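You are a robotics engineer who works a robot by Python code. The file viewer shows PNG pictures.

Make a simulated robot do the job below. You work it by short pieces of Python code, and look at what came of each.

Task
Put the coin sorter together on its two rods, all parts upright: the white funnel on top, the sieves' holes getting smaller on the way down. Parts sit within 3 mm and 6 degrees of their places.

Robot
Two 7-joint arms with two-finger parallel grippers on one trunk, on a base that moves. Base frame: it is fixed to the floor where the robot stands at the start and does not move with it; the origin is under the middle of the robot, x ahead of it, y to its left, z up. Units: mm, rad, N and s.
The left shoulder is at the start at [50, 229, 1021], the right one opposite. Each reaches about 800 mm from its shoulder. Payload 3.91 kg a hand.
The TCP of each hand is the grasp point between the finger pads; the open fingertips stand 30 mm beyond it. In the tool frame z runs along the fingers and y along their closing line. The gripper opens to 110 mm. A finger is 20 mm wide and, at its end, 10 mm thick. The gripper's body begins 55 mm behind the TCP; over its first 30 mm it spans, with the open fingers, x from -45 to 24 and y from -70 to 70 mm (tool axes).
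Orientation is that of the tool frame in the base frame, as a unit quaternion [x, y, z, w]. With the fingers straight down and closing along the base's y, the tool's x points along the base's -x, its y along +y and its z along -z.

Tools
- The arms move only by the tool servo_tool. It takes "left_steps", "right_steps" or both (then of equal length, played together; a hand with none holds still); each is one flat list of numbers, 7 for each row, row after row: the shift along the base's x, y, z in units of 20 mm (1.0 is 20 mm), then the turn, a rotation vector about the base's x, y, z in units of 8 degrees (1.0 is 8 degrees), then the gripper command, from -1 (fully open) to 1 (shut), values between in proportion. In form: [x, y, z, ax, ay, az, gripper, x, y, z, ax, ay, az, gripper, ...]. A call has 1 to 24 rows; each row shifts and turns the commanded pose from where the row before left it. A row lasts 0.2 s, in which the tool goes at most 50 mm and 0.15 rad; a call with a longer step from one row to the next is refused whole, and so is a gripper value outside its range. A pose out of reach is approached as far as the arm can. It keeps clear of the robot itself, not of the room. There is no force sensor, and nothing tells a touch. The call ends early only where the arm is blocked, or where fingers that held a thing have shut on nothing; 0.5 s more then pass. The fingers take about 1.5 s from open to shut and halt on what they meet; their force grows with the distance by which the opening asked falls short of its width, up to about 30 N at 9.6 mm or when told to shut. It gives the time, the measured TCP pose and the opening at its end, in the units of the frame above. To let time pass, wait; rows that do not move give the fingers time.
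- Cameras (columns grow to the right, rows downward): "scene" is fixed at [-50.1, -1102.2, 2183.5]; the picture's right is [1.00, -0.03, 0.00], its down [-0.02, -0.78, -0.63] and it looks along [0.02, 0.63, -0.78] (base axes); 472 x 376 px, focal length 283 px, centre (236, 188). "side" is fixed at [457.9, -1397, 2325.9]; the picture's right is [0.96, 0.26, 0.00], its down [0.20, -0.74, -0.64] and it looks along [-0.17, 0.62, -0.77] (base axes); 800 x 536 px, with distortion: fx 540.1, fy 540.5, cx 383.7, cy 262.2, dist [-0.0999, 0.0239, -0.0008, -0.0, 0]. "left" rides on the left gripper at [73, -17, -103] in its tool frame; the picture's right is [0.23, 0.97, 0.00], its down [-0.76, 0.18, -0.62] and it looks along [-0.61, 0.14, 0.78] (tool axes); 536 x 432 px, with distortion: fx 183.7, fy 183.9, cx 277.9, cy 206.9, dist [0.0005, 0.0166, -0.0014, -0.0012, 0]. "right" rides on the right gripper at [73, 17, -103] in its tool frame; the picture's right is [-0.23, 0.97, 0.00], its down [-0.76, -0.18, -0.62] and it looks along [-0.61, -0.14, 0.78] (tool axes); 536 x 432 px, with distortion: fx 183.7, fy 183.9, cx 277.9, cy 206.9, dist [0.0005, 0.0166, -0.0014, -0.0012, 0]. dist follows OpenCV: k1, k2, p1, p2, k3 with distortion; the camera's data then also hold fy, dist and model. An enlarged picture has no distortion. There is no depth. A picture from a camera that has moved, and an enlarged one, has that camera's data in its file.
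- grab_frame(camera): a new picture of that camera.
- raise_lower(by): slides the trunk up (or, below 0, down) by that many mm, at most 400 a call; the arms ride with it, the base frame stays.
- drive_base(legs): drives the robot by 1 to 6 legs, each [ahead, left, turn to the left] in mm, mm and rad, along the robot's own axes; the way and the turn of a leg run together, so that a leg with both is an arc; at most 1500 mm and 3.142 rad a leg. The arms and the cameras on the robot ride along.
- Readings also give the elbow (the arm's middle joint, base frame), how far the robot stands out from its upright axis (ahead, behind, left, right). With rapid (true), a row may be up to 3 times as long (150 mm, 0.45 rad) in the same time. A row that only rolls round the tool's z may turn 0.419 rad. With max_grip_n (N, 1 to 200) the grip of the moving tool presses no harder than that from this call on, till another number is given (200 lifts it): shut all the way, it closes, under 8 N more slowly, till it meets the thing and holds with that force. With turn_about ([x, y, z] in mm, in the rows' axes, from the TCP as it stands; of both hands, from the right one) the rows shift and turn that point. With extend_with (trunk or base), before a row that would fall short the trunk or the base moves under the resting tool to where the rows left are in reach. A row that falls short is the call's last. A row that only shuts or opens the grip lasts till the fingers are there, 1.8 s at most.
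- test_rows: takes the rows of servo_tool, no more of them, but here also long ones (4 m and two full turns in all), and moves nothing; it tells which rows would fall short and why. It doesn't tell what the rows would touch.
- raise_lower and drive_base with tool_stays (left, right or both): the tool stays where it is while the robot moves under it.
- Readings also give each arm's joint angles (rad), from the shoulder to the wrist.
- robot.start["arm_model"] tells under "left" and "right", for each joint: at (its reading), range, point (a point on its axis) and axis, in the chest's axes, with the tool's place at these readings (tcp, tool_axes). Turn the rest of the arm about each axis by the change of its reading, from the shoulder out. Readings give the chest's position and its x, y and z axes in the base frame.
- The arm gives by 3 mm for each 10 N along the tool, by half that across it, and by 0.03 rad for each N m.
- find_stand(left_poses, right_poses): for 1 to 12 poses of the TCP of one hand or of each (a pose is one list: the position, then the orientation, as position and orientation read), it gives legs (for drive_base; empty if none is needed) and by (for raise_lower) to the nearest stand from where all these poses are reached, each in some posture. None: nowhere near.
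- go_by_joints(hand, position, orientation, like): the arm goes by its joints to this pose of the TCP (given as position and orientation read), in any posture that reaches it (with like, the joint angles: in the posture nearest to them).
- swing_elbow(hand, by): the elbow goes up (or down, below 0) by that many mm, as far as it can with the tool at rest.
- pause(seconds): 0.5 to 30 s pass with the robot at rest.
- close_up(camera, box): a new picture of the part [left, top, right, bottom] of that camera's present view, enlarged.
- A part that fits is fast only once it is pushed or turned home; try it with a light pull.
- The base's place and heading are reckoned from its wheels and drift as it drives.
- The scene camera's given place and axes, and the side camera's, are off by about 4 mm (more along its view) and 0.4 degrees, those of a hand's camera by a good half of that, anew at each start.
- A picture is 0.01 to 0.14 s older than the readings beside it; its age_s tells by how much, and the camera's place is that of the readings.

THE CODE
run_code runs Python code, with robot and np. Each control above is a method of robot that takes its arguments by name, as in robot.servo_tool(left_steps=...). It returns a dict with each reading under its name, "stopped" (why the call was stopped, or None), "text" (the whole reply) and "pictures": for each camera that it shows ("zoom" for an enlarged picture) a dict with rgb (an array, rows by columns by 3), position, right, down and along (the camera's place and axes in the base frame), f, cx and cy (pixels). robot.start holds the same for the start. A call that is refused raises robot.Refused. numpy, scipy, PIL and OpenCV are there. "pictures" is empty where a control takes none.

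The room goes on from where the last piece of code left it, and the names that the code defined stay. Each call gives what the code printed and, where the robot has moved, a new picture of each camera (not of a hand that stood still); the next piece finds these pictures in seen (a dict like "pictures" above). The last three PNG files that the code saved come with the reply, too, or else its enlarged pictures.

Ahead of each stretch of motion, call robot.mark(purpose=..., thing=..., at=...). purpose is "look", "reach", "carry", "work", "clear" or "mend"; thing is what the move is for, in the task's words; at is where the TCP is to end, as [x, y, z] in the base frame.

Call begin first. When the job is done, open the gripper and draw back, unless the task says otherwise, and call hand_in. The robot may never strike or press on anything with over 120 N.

Request:
begin()

```text
The code runs in /workdir/runs/start0.
clock: 0.0
left_position: [452.2, 108.0, 1110.3]
left_orientation: [0.0, 1.0, 0.0, 0.0]
left_finger_gap: 109.9
left_joint angles: [2.08, 0.401, -1.41, 1.33, -1.164, 2.011, -2.084]
left_elbow: [305.8, 332.2, 1166.9]
right_position: [360.4, -210.0, 1098.7]
right_orientation: [0.0, 1.0, 0.0, 0.0]
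right_finger_gap: 110.0
right_joint angles: [2.185, 0.834, -1.442, 1.803, -0.986, 2.011, -2.009]
right_elbow: [230.3, -445.5, 1151.1]
trunk travel left (down, up): [-241.0, 262.0]
robot x, y, heading: [-1.2, 0.1, -0.0]
stands out: [498.0, 295.0, 399.0, 510.0]
chest position: [0.6, -0.0, 1020.4]
chest axes: [[1.0, 0.0, 0.0], [0.0, 1.0, 0.0], [0.0, 0.0, 1.0]]
at 0 s; pictures: scene, right, left, side
```

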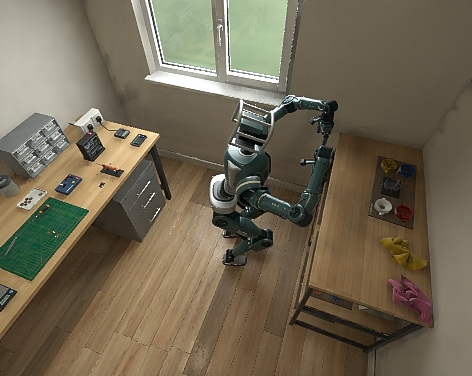

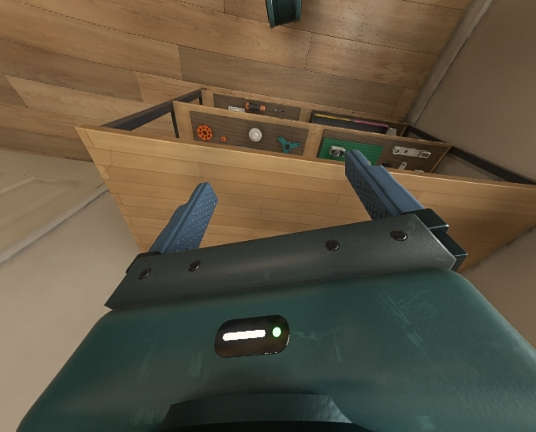

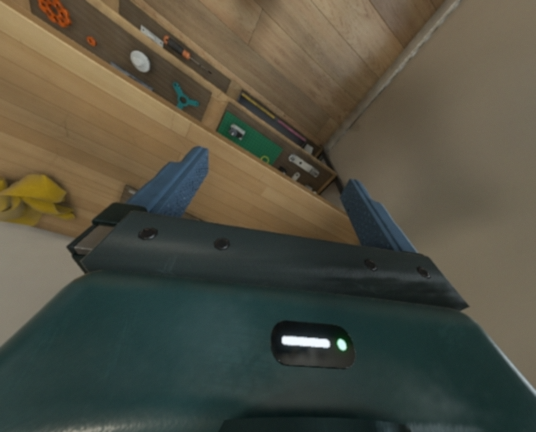

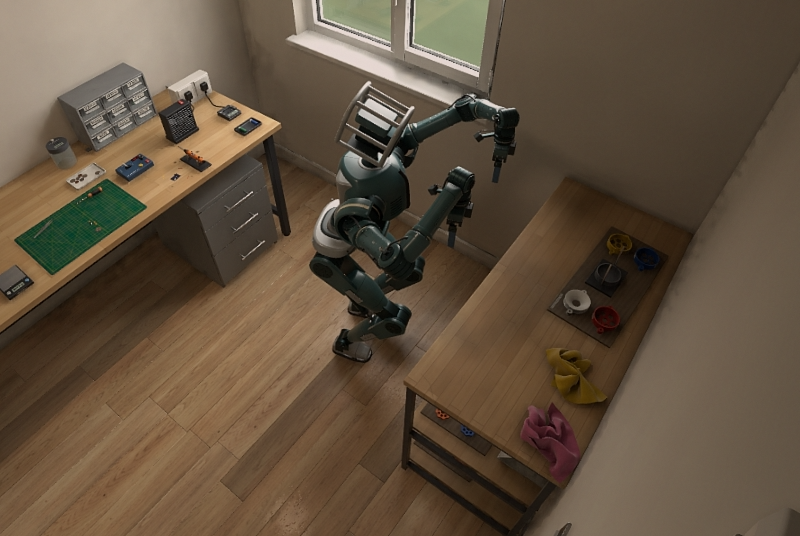

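```python
from PIL import Image
import json
def save(p,name): Image.fromarray(p['rgb']).save(name)
print(robot.start.keys())
r=robot.close_up(camera='side',box=[535,215,675,355]); zs=r['pictures']['zoom']; save(zs,'zs.png'); print({k:v for k,v in zs.items() if k!='rgb'}, zs['rgb'].shape)
r=robot.close_up(camera='scene',box=[355,145,435,235]); zc=r['pictures']['zoom']; save(zc,'zc.png'); print({k:v for k,v in zc.items() if k!='rgb'}, zc['rgb'].shape)
print(r['text'])
print(robot.start['arm_model'])
for k,p in robot.start['pictures'].items(): print(k,{a:b for a,b in p.items() if a!='rgb'})
```

```text
dict_keys(['stopped', 'text', 'clock', 'left_position', 'left_orientation', 'left_finger_gap', 'left_joint angles', 'left_elbow', 'right_position', 'right_orientation', 'right_finger_gap', 'right_joint angles', 'right_elbow', 'trunk travel left (down, up)', 'robot x, y, heading', 'stands out', 'chest position', 'chest axes', 'pictures', 'arm_model'])
{'position': array([  457.9, -1397. ,  2325.9]), 'right': array([0.9648, 0.2629, 0.    ]), 'down': array([ 0.2019, -0.741 , -0.6404]), 'along': array([-0.1684,  0.6178, -0.7681]), 'f': 2012.3, 'cx': -444.7, 'cy': 180.2, 'age_s': 0.128} (538, 800, 3)
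{'position': array([  -50.1, -1102.2,  2183.5]), 'right': array([ 0.9996, -0.0288,  0.    ]), 'down': array([-0.0224, -0.7793, -0.6263]), 'along': array([ 0.018 ,  0.626 , -0.7796]), 'f': 1181.1, 'cx': -428.3, 'cy': 179.6, 'age_s': 0.107} (376, 472, 3)
4.18 times; it has an f, cx and cy of its own
{'left': {'at': [2.08096, 0.40177, -1.41075, 1.32924, -1.16448, 2.00992, -2.08357], 'range': [[-1.15192, 2.96706], [-0.40143, 2.56563], [-2.56563, 2.56563], [0.03491, 2.51327], [-2.86234, 2.86234], [-2.00713, 2.00713], [-3.00197, 3.00197]], 'point': [[50.0, 164.6, 0.0], [50.0, 229.0, 0.0], [124.7, 265.4, 41.8], [304.2, 332.0, 145.9], [361.1, 268.3, 193.9], [451.6, 107.4, 280.7], [451.6, 107.3, 225.7]], 'axis': [[0.0, -1.0, 0.0], [-0.4884, 0.0, 0.8726], [-0.8032, -0.391, -0.4495], [0.5365, -0.1466, -0.8311], [-0.4436, 0.7887, -0.4255], [0.8715, 0.4904, 0.0005], [-0.0006, 0.0001, 1.0]], 'slides': [False, False, False, False, False, False, False], 'tcp': [451.7, 107.3, 90.7], 'tool_axes': [[-1.0, 0.0001, -0.0006], [0.0001, 1.0, -0.0001], [0.0006, -0.0001, -1.0]]}, 'right': {'at': [2.18498, 0.83374, -1.44094, 1.8038, -0.98681, 2.00992, -2.0094], 'range': [[-1.15192, 2.96706], [-0.40143, 2.56563], [-2.56563, 2.56563], [0.03491, 2.51327], [-2.86234, 2.86234], [-2.00713, 2.00713], [-3.00197, 3.00197]], 'point': [[50.0, -164.6, 0.0], [50.0, -229.0, 0.0], [101.1, -297.9, 36.0], [230.8, -445.2, 130.6], [280.8, -377.9, 181.4], [359.2, -210.7, 268.2], [359.2, -210.7, 213.2]], 'axis': [[0.0, -1.0, 0.0], [0.5763, 0.0, -0.8172], [0.5492, -0.7405, 0.3873], [-0.6498, -0.087, 0.7551], [0.3845, 0.8194, 0.4252], [-0.9053, 0.4248, 0.0001], [-0.0001, 0.0001, -1.0]], 'slides': [False, False, False, False, False, False, False], 'tcp': [359.2, -210.7, 78.2], 'tool_axes': [[-1.0, 0.0002, 0.0001], [0.0002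, 1.0, 0.0001], [-0.0001, 0.0001, -1.0]]}}
scene {'position': array([  -50.1, -1102.2,  2183.5]), 'right': array([ 0.9996, -0.0288,  0.    ]), 'down': array([-0.0224, -0.7793, -0.6263]), 'along': array([ 0.018 ,  0.626 , -0.7796]), 'f': 282.7, 'cx': 236.0, 'cy': 188.0, 'age_s': 0.107}
right {'position': array([ 287. , -193.7, 1202.3]), 'right': array([2.286e-01, 9.735e-01, 4.000e-04]), 'down': array([ 0.7613, -0.179 ,  0.6231]), 'along': array([ 0.6067, -0.1422, -0.7821]), 'f': 183.7, 'cx': 277.9, 'cy': 206.9, 'fy': 183.9, 'dist': array([ 0.0005,  0.0166, -0.0014, -0.0012,  0.    ]), 'model': 'radial', 'age_s': 0.122}
left {'position': array([ 378.3,   90.7, 1215. ]), 'right': array([-2.266e-01,  9.740e-01, -2.000e-04]), 'down': array([0.7621, 0.1775, 0.6226]), 'along': array([ 0.6065,  0.1408, -0.7825]), 'f': 183.7, 'cx': 277.9, 'cy': 206.9, 'fy': 183.9, 'dist': array([ 0.0005,  0.0166, -0.0014, -0.0012,  0.    ]), 'model': 'radial', 'age_s': 0.098}
side {'position': array([  457.9, -1397. ,  2325.9]), 'right': array([0.9648, 0.2629, 0.    ]), 'down': array([ 0.2019, -0.741 , -0.6404]), 'along': array([-0.1684,  0.6178, -0.7681]), 'f': 540.1, 'cx': 383.7, 'cy': 262.2, 'fy': 540.5, 'dist': array([-0.0999,  0.0239, -0.0008, -0.    ,  0.    ]), 'model': 'radial', 'age_s': 0.128}
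at 0 s; pictures: zs.png, zc.png
```

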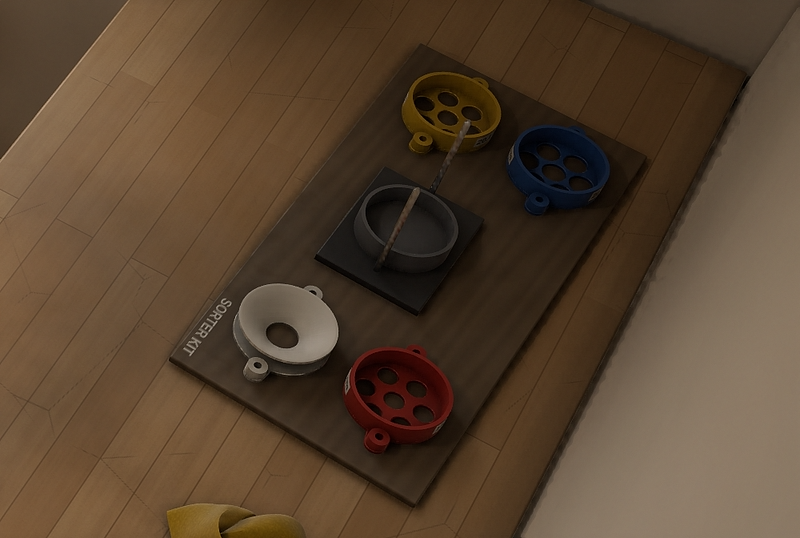

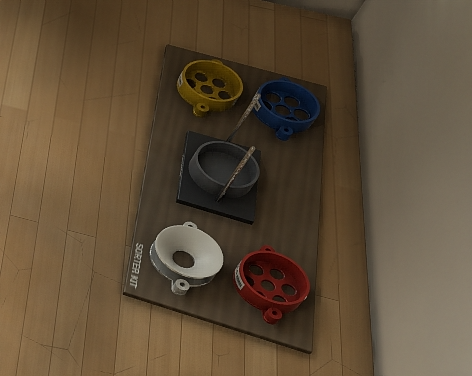

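```python
import cv2
def zoom(cam,c,w,h=None):
    W,H={'side':(800,536),'scene':(472,376),'left':(536,432),'right':(536,432)}[cam]
    h=h or w*H/W
    return robot.close_up(camera=cam,box=[c[0]-w/2,c[1]-h/2,c[0]+w/2,c[1]+h/2])['pictures']['zoom']
def bright(a,g=0.65,s=1.0):
    return (np.clip((a/255.)**g*s,0,1)*255).astype(np.uint8)
def show(p,name,k=1,g=0.65,box=None):
    a=p['rgb'] if isinstance(p,dict) else p
    if box is not None: a=a[box[1]:box[3],box[0]:box[2]]
    a=bright(a,g)
    if k!=1: a=cv2.resize(a,None,fx=k,fy=k,interpolation=cv2.INTER_CUBIC)
    Image.fromarray(a).save(name)
S1=zoom('side',(625,262),120); S2=zoom('side',(597,300),120); C1=zoom('scene',(394,176),70);C2=zoom('scene',(393,202),70)
for p in (S1,S2,C1,C2): print(p['f'],p['cx'],p['cy'],p['rgb'].shape)
show(S1,'a.png',2);show(S2,'b.png',2);show(C1,'c.png',3)
```

```text
3386.6 -1150.0 269.0 (538, 800, 3)
3418.1 -978.4 22.1 (538, 800, 3)
1905.0 -828.7 268.9 (376, 472, 3)
1905.0 -821.9 93.7 (376, 472, 3)
at 0 s; pictures: a.png, b.png, c.png
```

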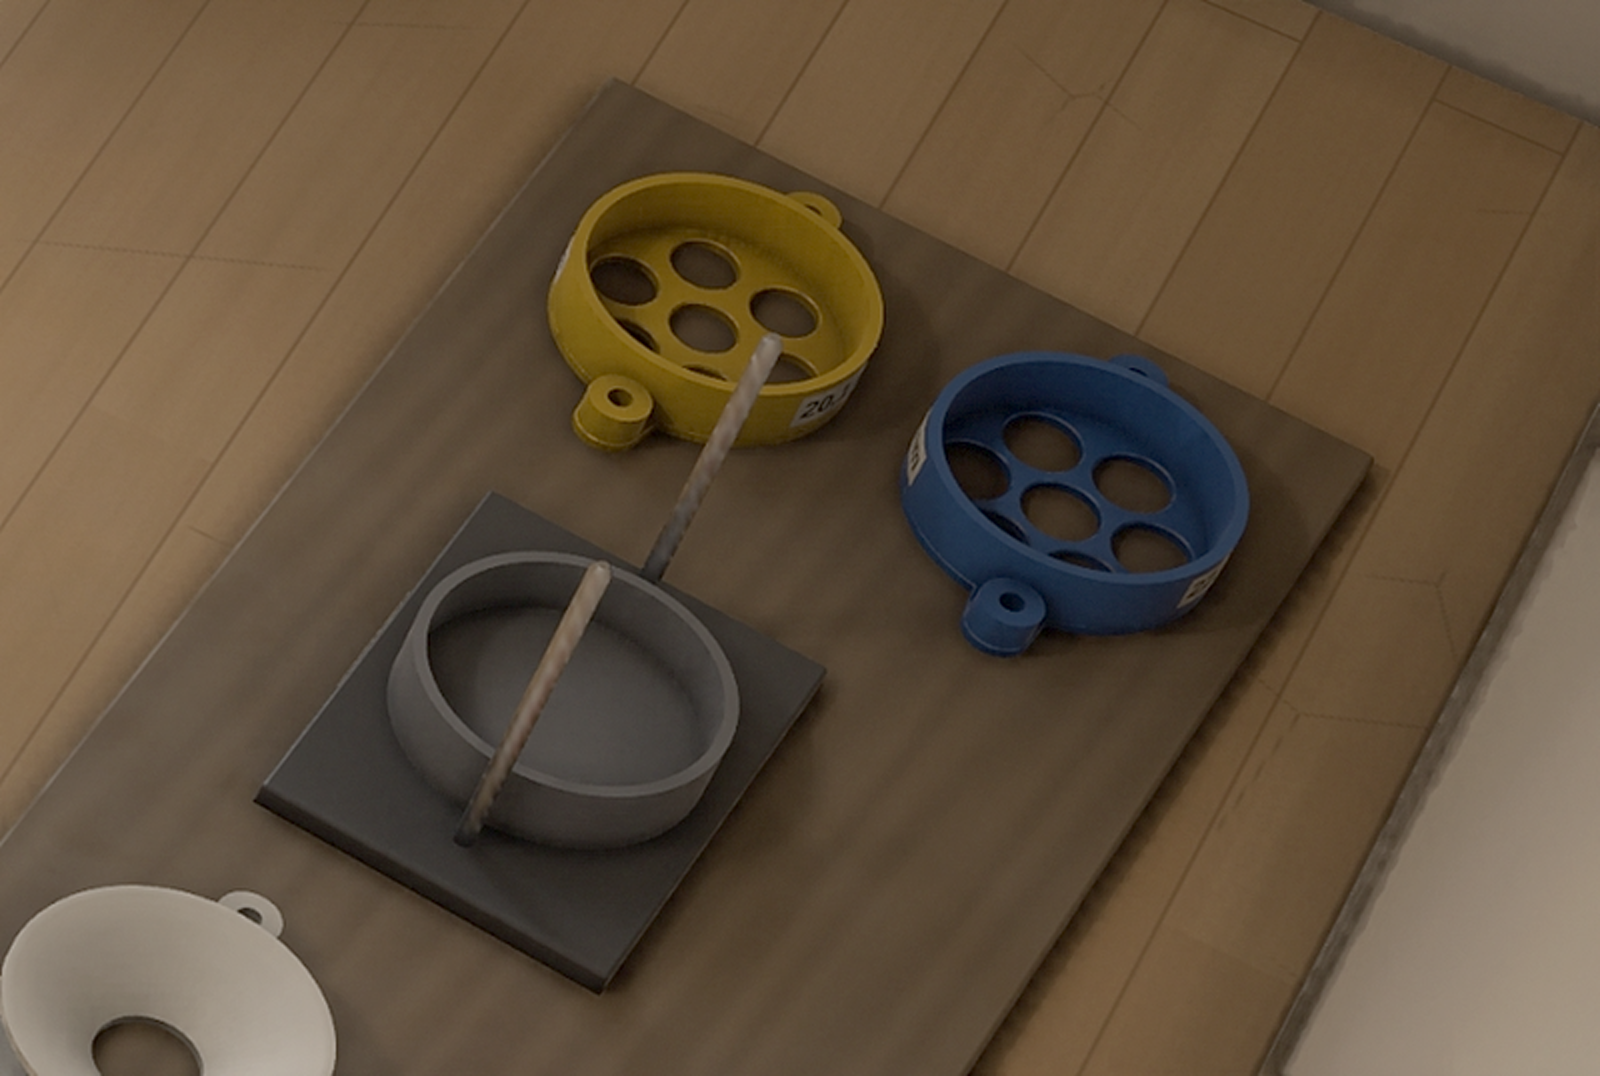

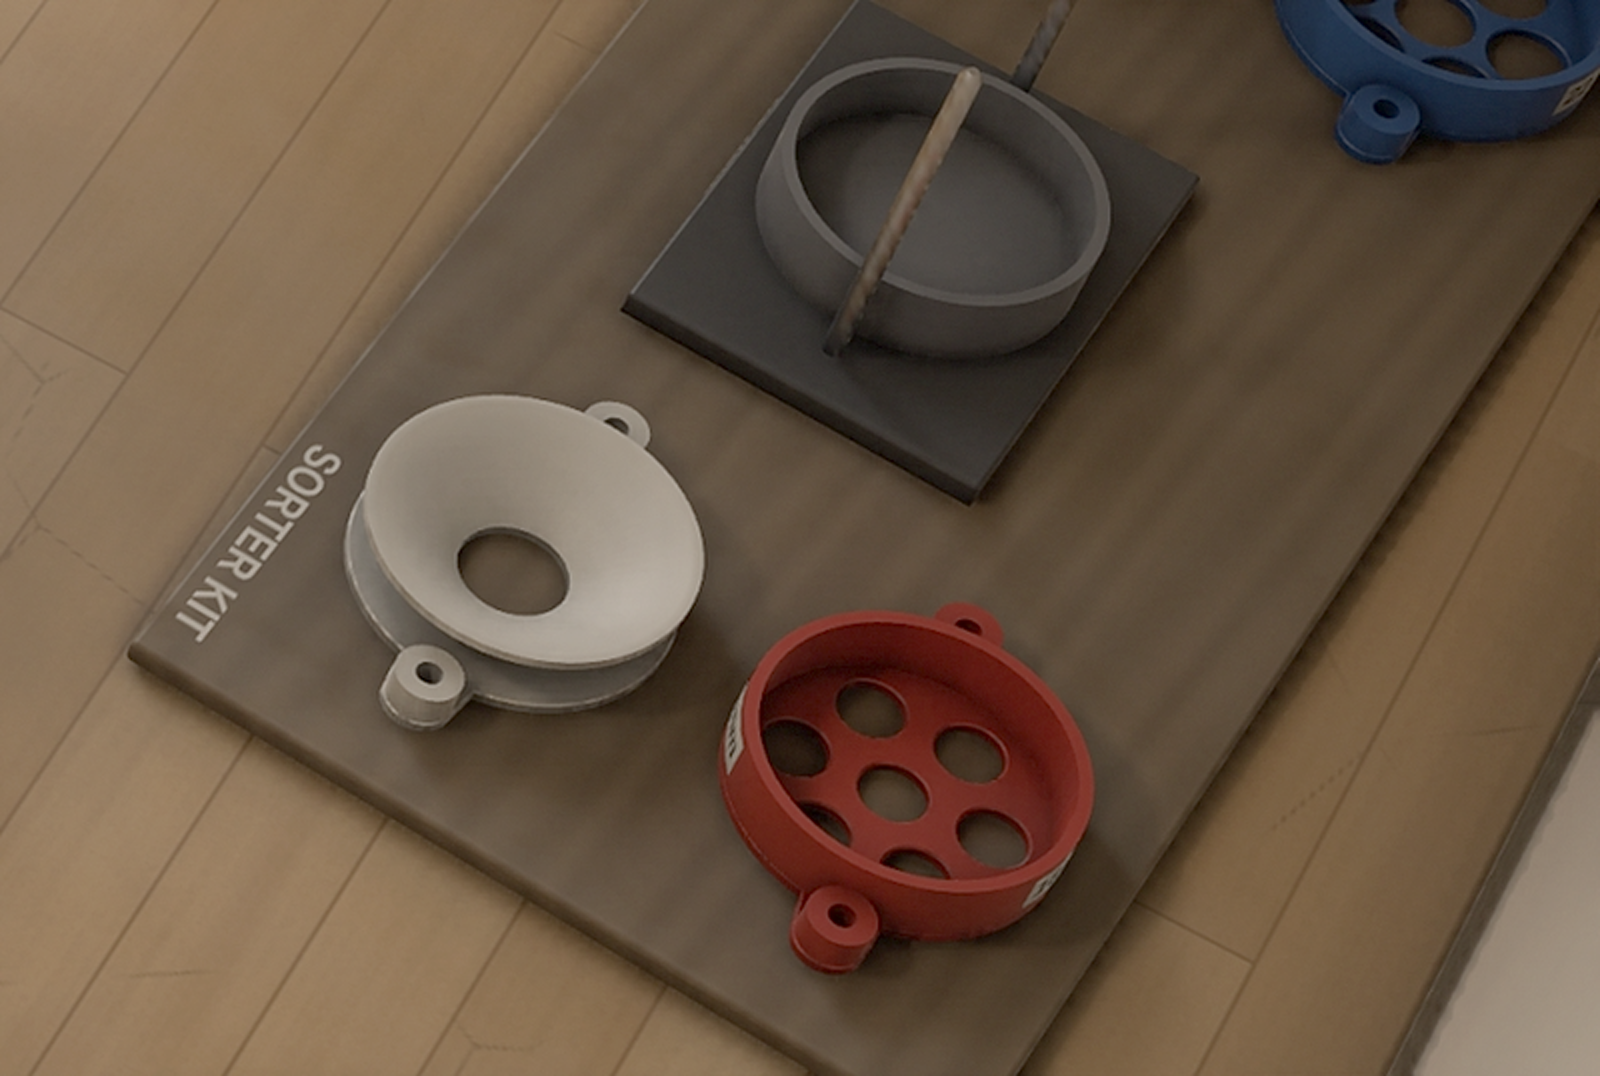

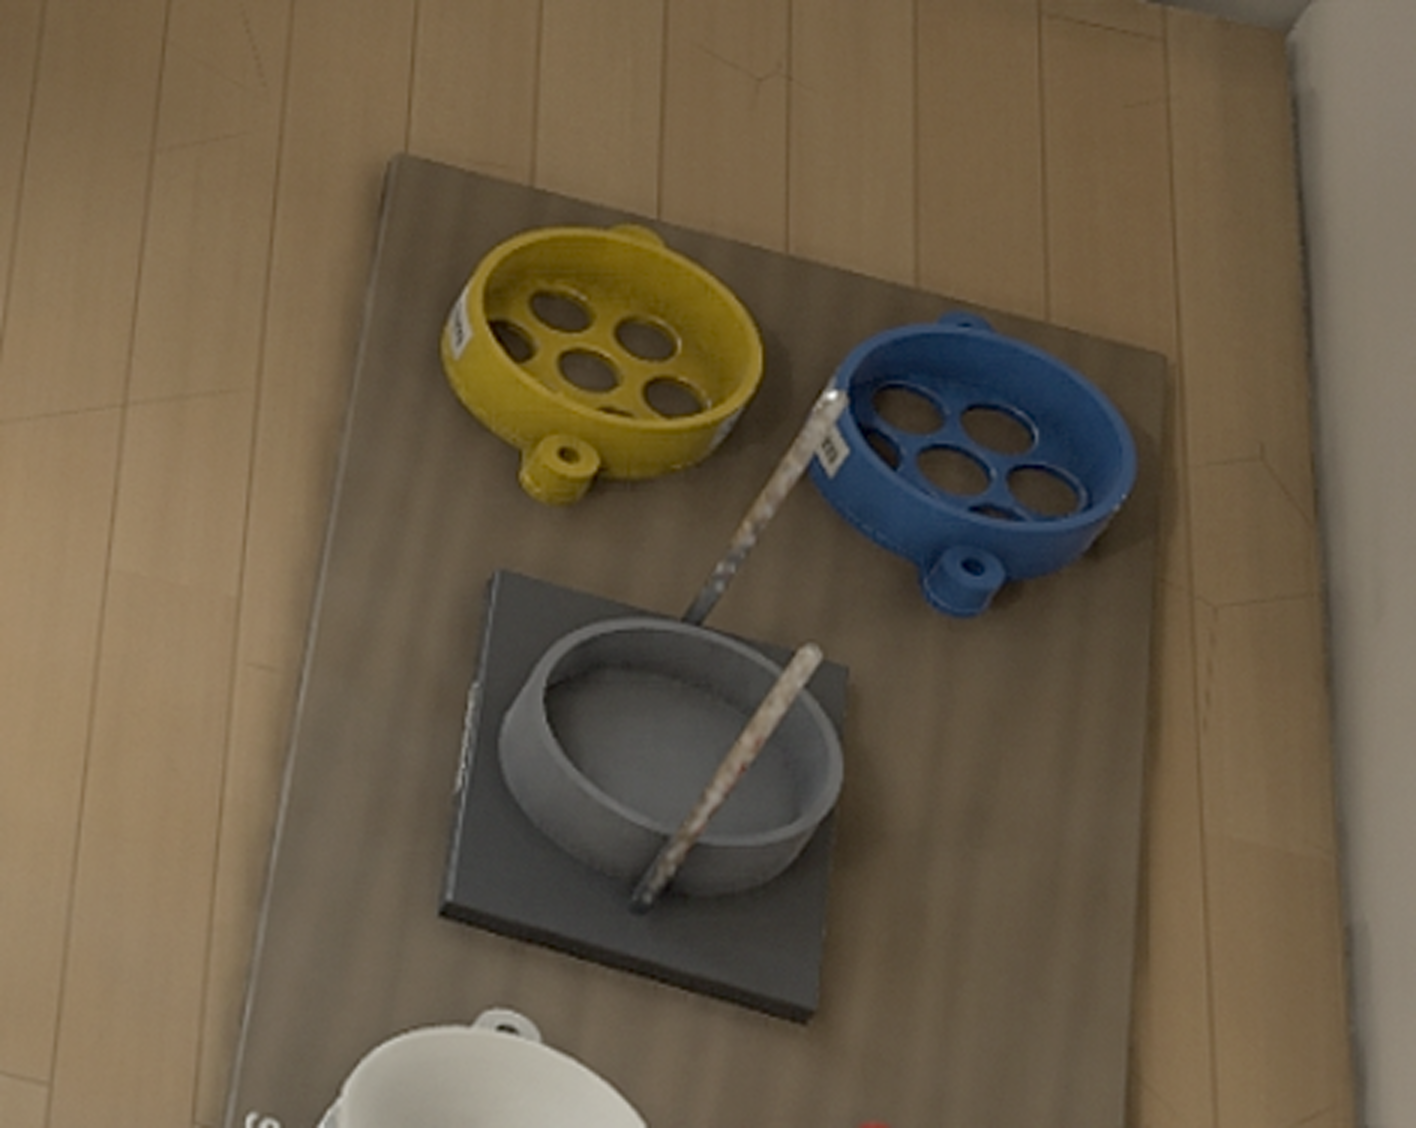

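```python
show(C2,'c.png',3)
def ray(p,u,v):
    if 'dist' in p:
        K=np.array([[p['f'],0,p['cx']],[0,p['fy'],p['cy']],[0,0,1]])
        x,y=cv2.undistortPoints(np.array([[[u,v]]],float),K,p['dist'])[0,0]
    else: x,y=(u-p['cx'])/p['f'],(v-p['cy'])/p['f']
    d=p['along']+x*p['right']+y*p['down']; return p['position'],d/np.linalg.norm(d)
def tri(*obs):
    A=np.zeros((3,3));b=np.zeros(3);rs=[ray(*o) for o in obs]
    for o,d in rs:
        M=np.eye(3)-np.outer(d,d);A+=M;b+=M@o
    X=np.linalg.solve(A,b)
    return X,[round(float(np.linalg.norm(np.cross(X-o,d))),1) for o,d in rs]
def onz(p,u,v,z):
    o,d=ray(p,u,v);return o+d*(z-o[2])/d[2]
def proj(p,X):
    X=np.atleast_2d(X)-p['position'];c=np.c_[X@p['right'],X@p['down'],X@p['along']]
    if 'dist' in p:
        K=np.array([[p['f'],0,p['cx']],[0,p['fy'],p['cy']],[0,0,1]])
        return cv2.projectPoints(c,np.zeros(3),np.zeros(3),K,p['dist'])[0][:,0]
    return np.c_[p['cx']+p['f']*c[:,0]/c[:,2],p['cy']+p['f']*c[:,1]/c[:,2]]
np.set_printoptions(precision=2,suppress=True,linewidth=150)
for n,a,b in [('matFL',(614,78),(399,153)),('matFR',(1372,457),(1166,355)),('ylug',(619,397),(568,455)),('blug',(1011,601),(972,567)),('rodL',(772,338),(836,392)),('rodR',(600,566),(812,648)),('rodRb',(466,838),(641,905)),('baseA',(492,492),(497,571)),('baseB',(826,668),(848,668)),('baseC',(607,977),(815,1008)),('baseD',(262,787),(449,900)),('yc',(704,328),(588,371)),('bc',(1060,511),(954,471))]:
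    print(n,*tri((S1,a[0]/2,a[1]/2),(C1,b[0]/3,b[1]/3)))
```

```text
matFL [936.85 210.63 845.61] [8.0, 8.0]
matFR [1145.99  108.67  849.59] [8.8, 8.8]
ylug [933.39  64.05 859.64] [7.8, 7.8]
blug [1038.81   13.11  861.16] [8.0, 8.0]
rodL [938.02 -10.91 968.58] [7.9, 7.9]
rodR [ 893.06 -106.6   969.27] [7.6, 7.6]
rodRb [ 894.31 -107.7   854.13] [7.7, 7.7]
baseA [901.    25.49 850.61] [7.4, 7.4]
baseB [990.57 -19.76 854.36] [7.7, 7.7]
baseC [ 931.97 -145.    852.39] [7.5, 7.5]
baseD [ 840.57 -102.06  851.45] [7.5, 7.5]
yc [960.97 109.2  848.71] [7.8, 7.8]
bc [1057.41   60.83  851.48] [8.0, 8.0]
at 0 s; pictures: c.png
```

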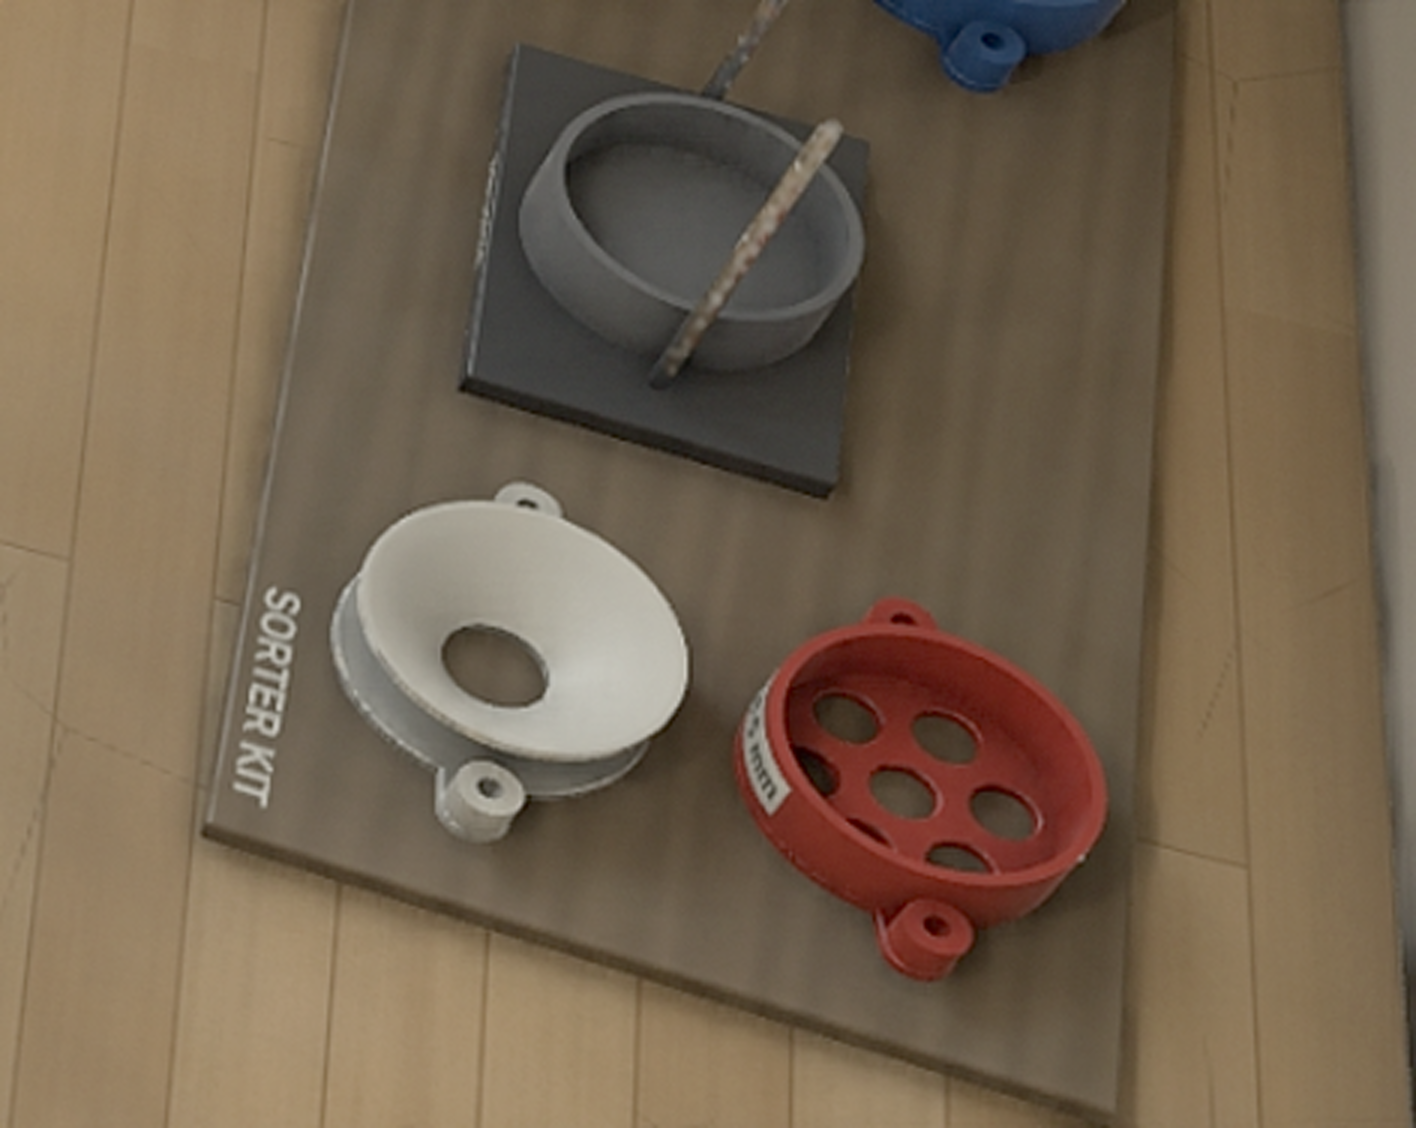

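```python
P0=robot.start['pictures']
for n,a,b in [('wlugN',(429,672),(489,787)),('wlugF',(617,427),(527,506)),('rlugN',(840,915),(935,925)),('rlugF',(968,628),(901,622)),('rc',(893,794),(905,793)),('wc',(514,571),(495,665)),('matNL',(133,643),(207,826))]:
    print(n,*tri((S2,a[0]/2,a[1]/2),(C2,b[0]/3,b[1]/3)))
for n,a,b in [('benchNR',(403,381),(308,285)),('benchFL',(567,176),(340,133)),('benchFback',(692,234),(423,149))]:
    print(n,*tri((P0['side'],*a),(P0['scene'],*b)), onz(P0['side'],*a,840),onz(P0['scene'],*b,840))
print('wall',onz(P0['side'],285,162,0),onz(P0['side'],490,267,0),onz(P0['scene'],165,157,0),onz(P0['scene'],300,192,0))
print('edge from right',onz(P0['right'],76,127,840),onz(P0['right'],530,186,840))
print('edge from left',onz(P0['left'],0,2,840),onz(P0['left'],340,212,840))
show(zoom('side',(420,240),400),'a.png',2);show(zoom('scene',(280,180),230),'b.png',3);show(P0['left'],'c.png',2)
```

```text
wlugN [ 792.56 -248.33  856.11] [6.9, 6.9]
wlugF [ 837.55 -153.01  855.87] [7.2, 7.2]
rlugN [ 896.3  -298.21  858.19] [7.3, 7.3]
rlugF [ 927.86 -197.47  857.33] [7.2, 7.2]
rc [ 911.86 -249.63  848.98] [7.4, 7.4]
wc [ 815.11 -201.1   846.1 ] [7.1, 7.1]
matNL [ 720.09 -247.54  839.71] [6.2, 6.2]
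benchNR [ 311.58 -624.17  818.05] [4.3, 4.3] [ 312.32 -639.9   840.  ] [ 307.76 -627.65  840.  ]
benchFL [754.71 479.2  823.58] [2.9, 2.9] [750.67 454.13 840.  ] [746.69 464.49 840.  ]
benchFback [1243.43  245.89  858.66] [12.2, 12.2] [1247.07  248.44  840.  ] [1272.29  282.5   840.  ]
wall [-917.3  1140.53    0.  ] [530.14 596.13   0.  ] [-758.33 1105.15    0.  ] [625.56 582.8    0.  ]
edge from right [ 302.55 -576.23  840.  ] [639.91 299.39 840.  ]
edge from left [ 422.1  -267.21  840.  ] [648.38 323.66 840.  ]
at 0 s; pictures: a.png, b.png, c.png
```

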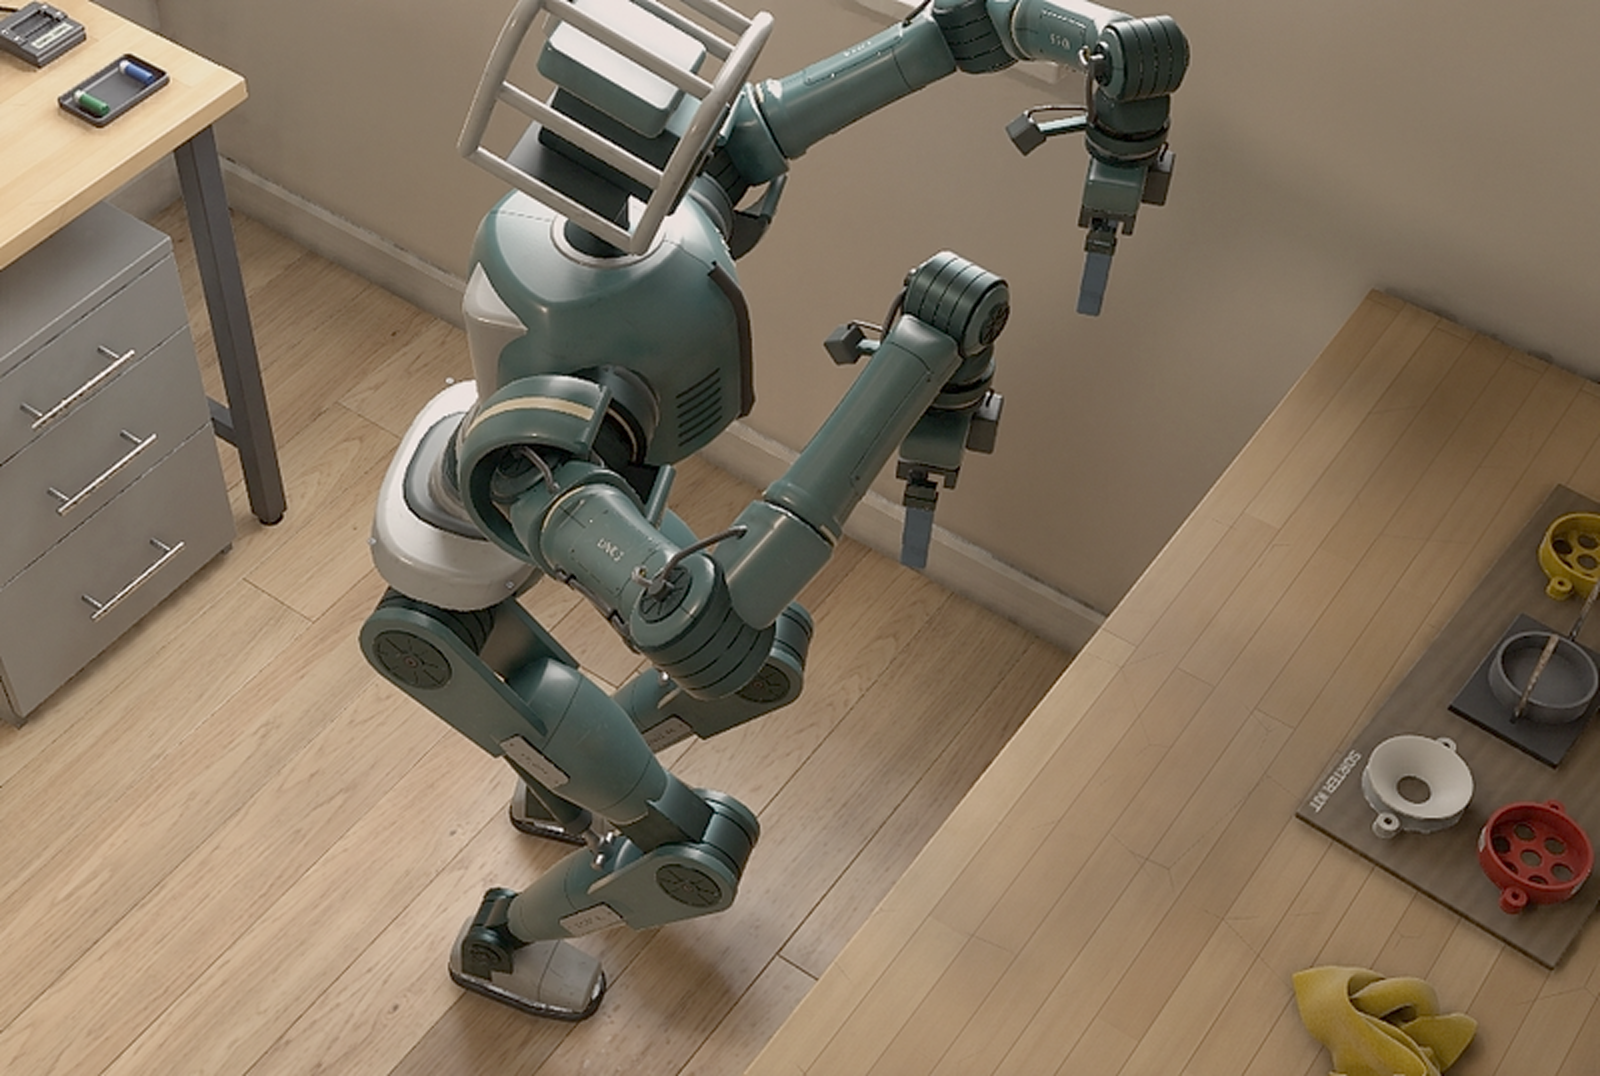

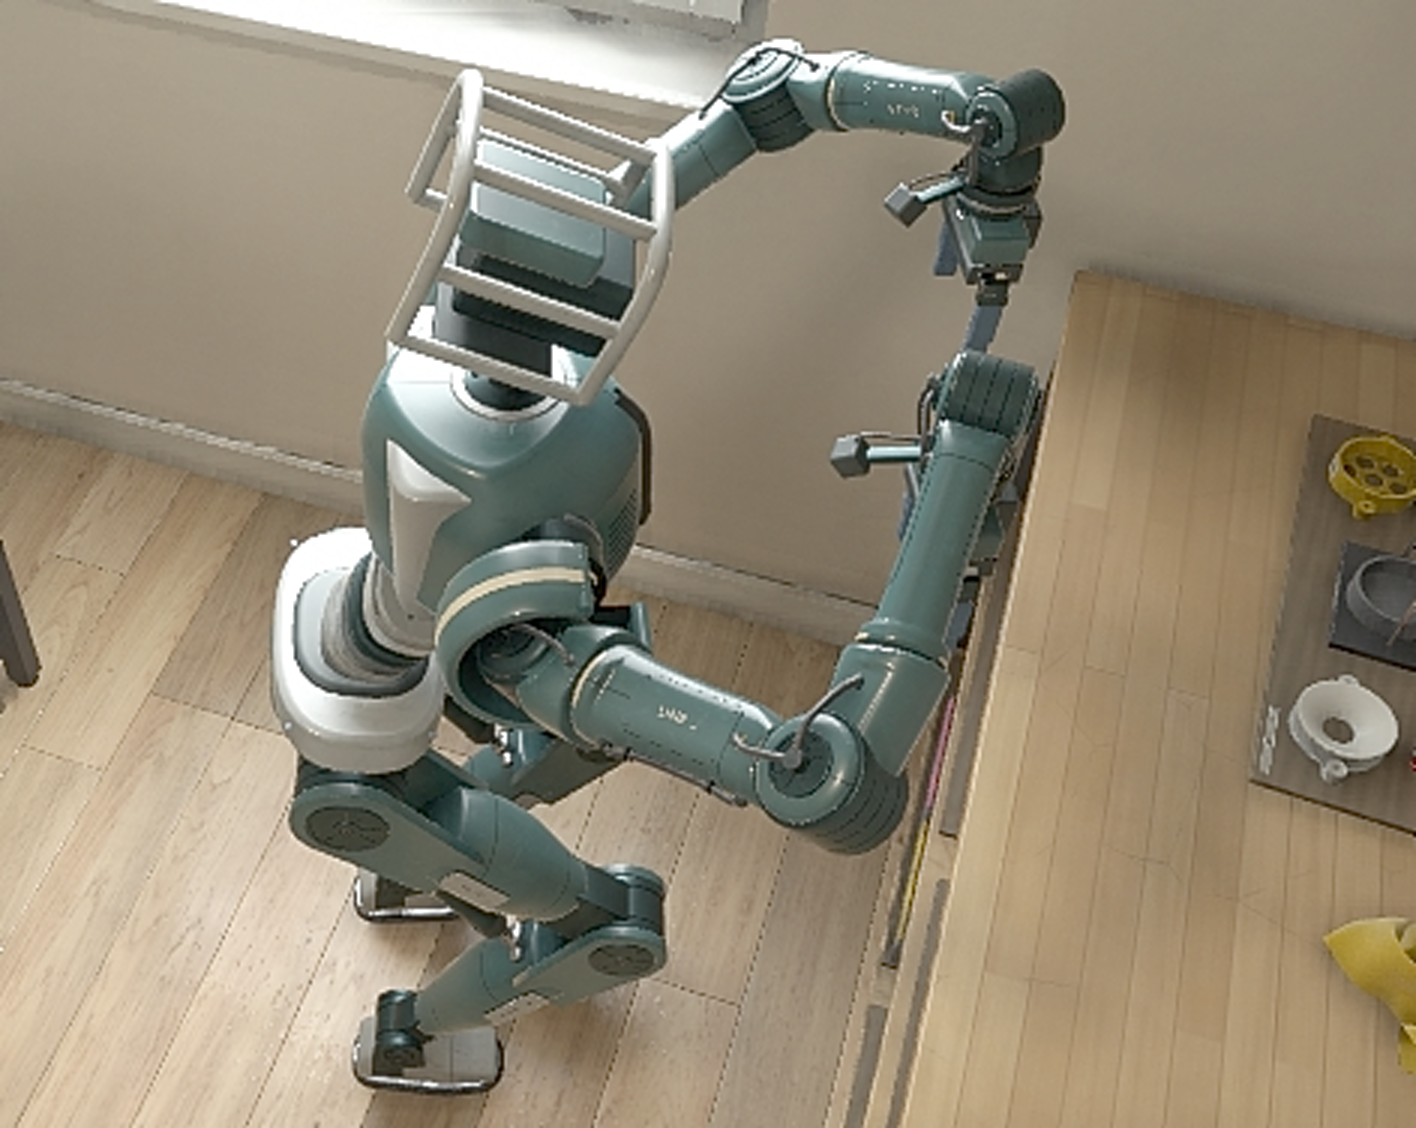

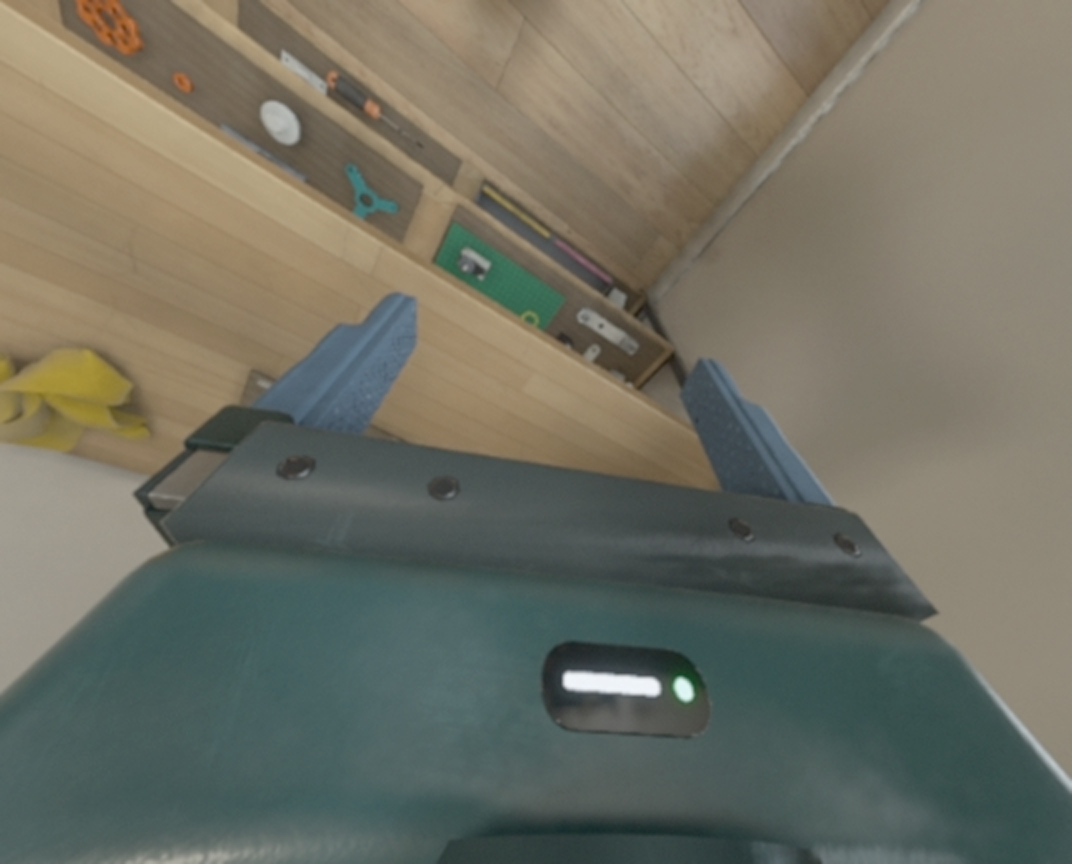

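```python
from scipy.spatial.transform import Rotation as Rot
st=robot.start
def T_of(r,h): return np.array(r[h+'_position'],float),Rot.from_quat(r[h+'_orientation']).as_matrix()
def overlay(p,pts,name,k=2,g=0.65,box=None,col=(255,0,255),rad=1):
    a=cv2.resize(bright(p['rgb'],g),None,fx=k,fy=k,interpolation=cv2.INTER_CUBIC)
    for u,v in proj(p,np.array(pts,float)):
        if abs(u)<5000 and abs(v)<5000: cv2.circle(a,(int(round(u*k*16)),int(round(v*k*16))),rad*16,col,-1,cv2.LINE_AA,4)
    if box is not None: a=a[box[1]*k:box[3]*k,box[0]*k:box[2]*k]
    Image.fromarray(a).save(name)
tips=[]
for h in ('left','right'):
    t,R=T_of(st,h)
    for x in(-10,10):
        for y in(-65,-55,55,65): tips.append(t+R@[x,y,30])
F1=zoom('side',(475,205),150);F2=zoom('scene',(318,150),90)
overlay(F1,tips,'a.png',2);overlay(F2,tips,'b.png',3)
F3=zoom('left',(240,170),300);overlay(F3,tips[:8],'c.png',3)
```

```text
at 0 s; pictures: a.png, b.png, c.png
```

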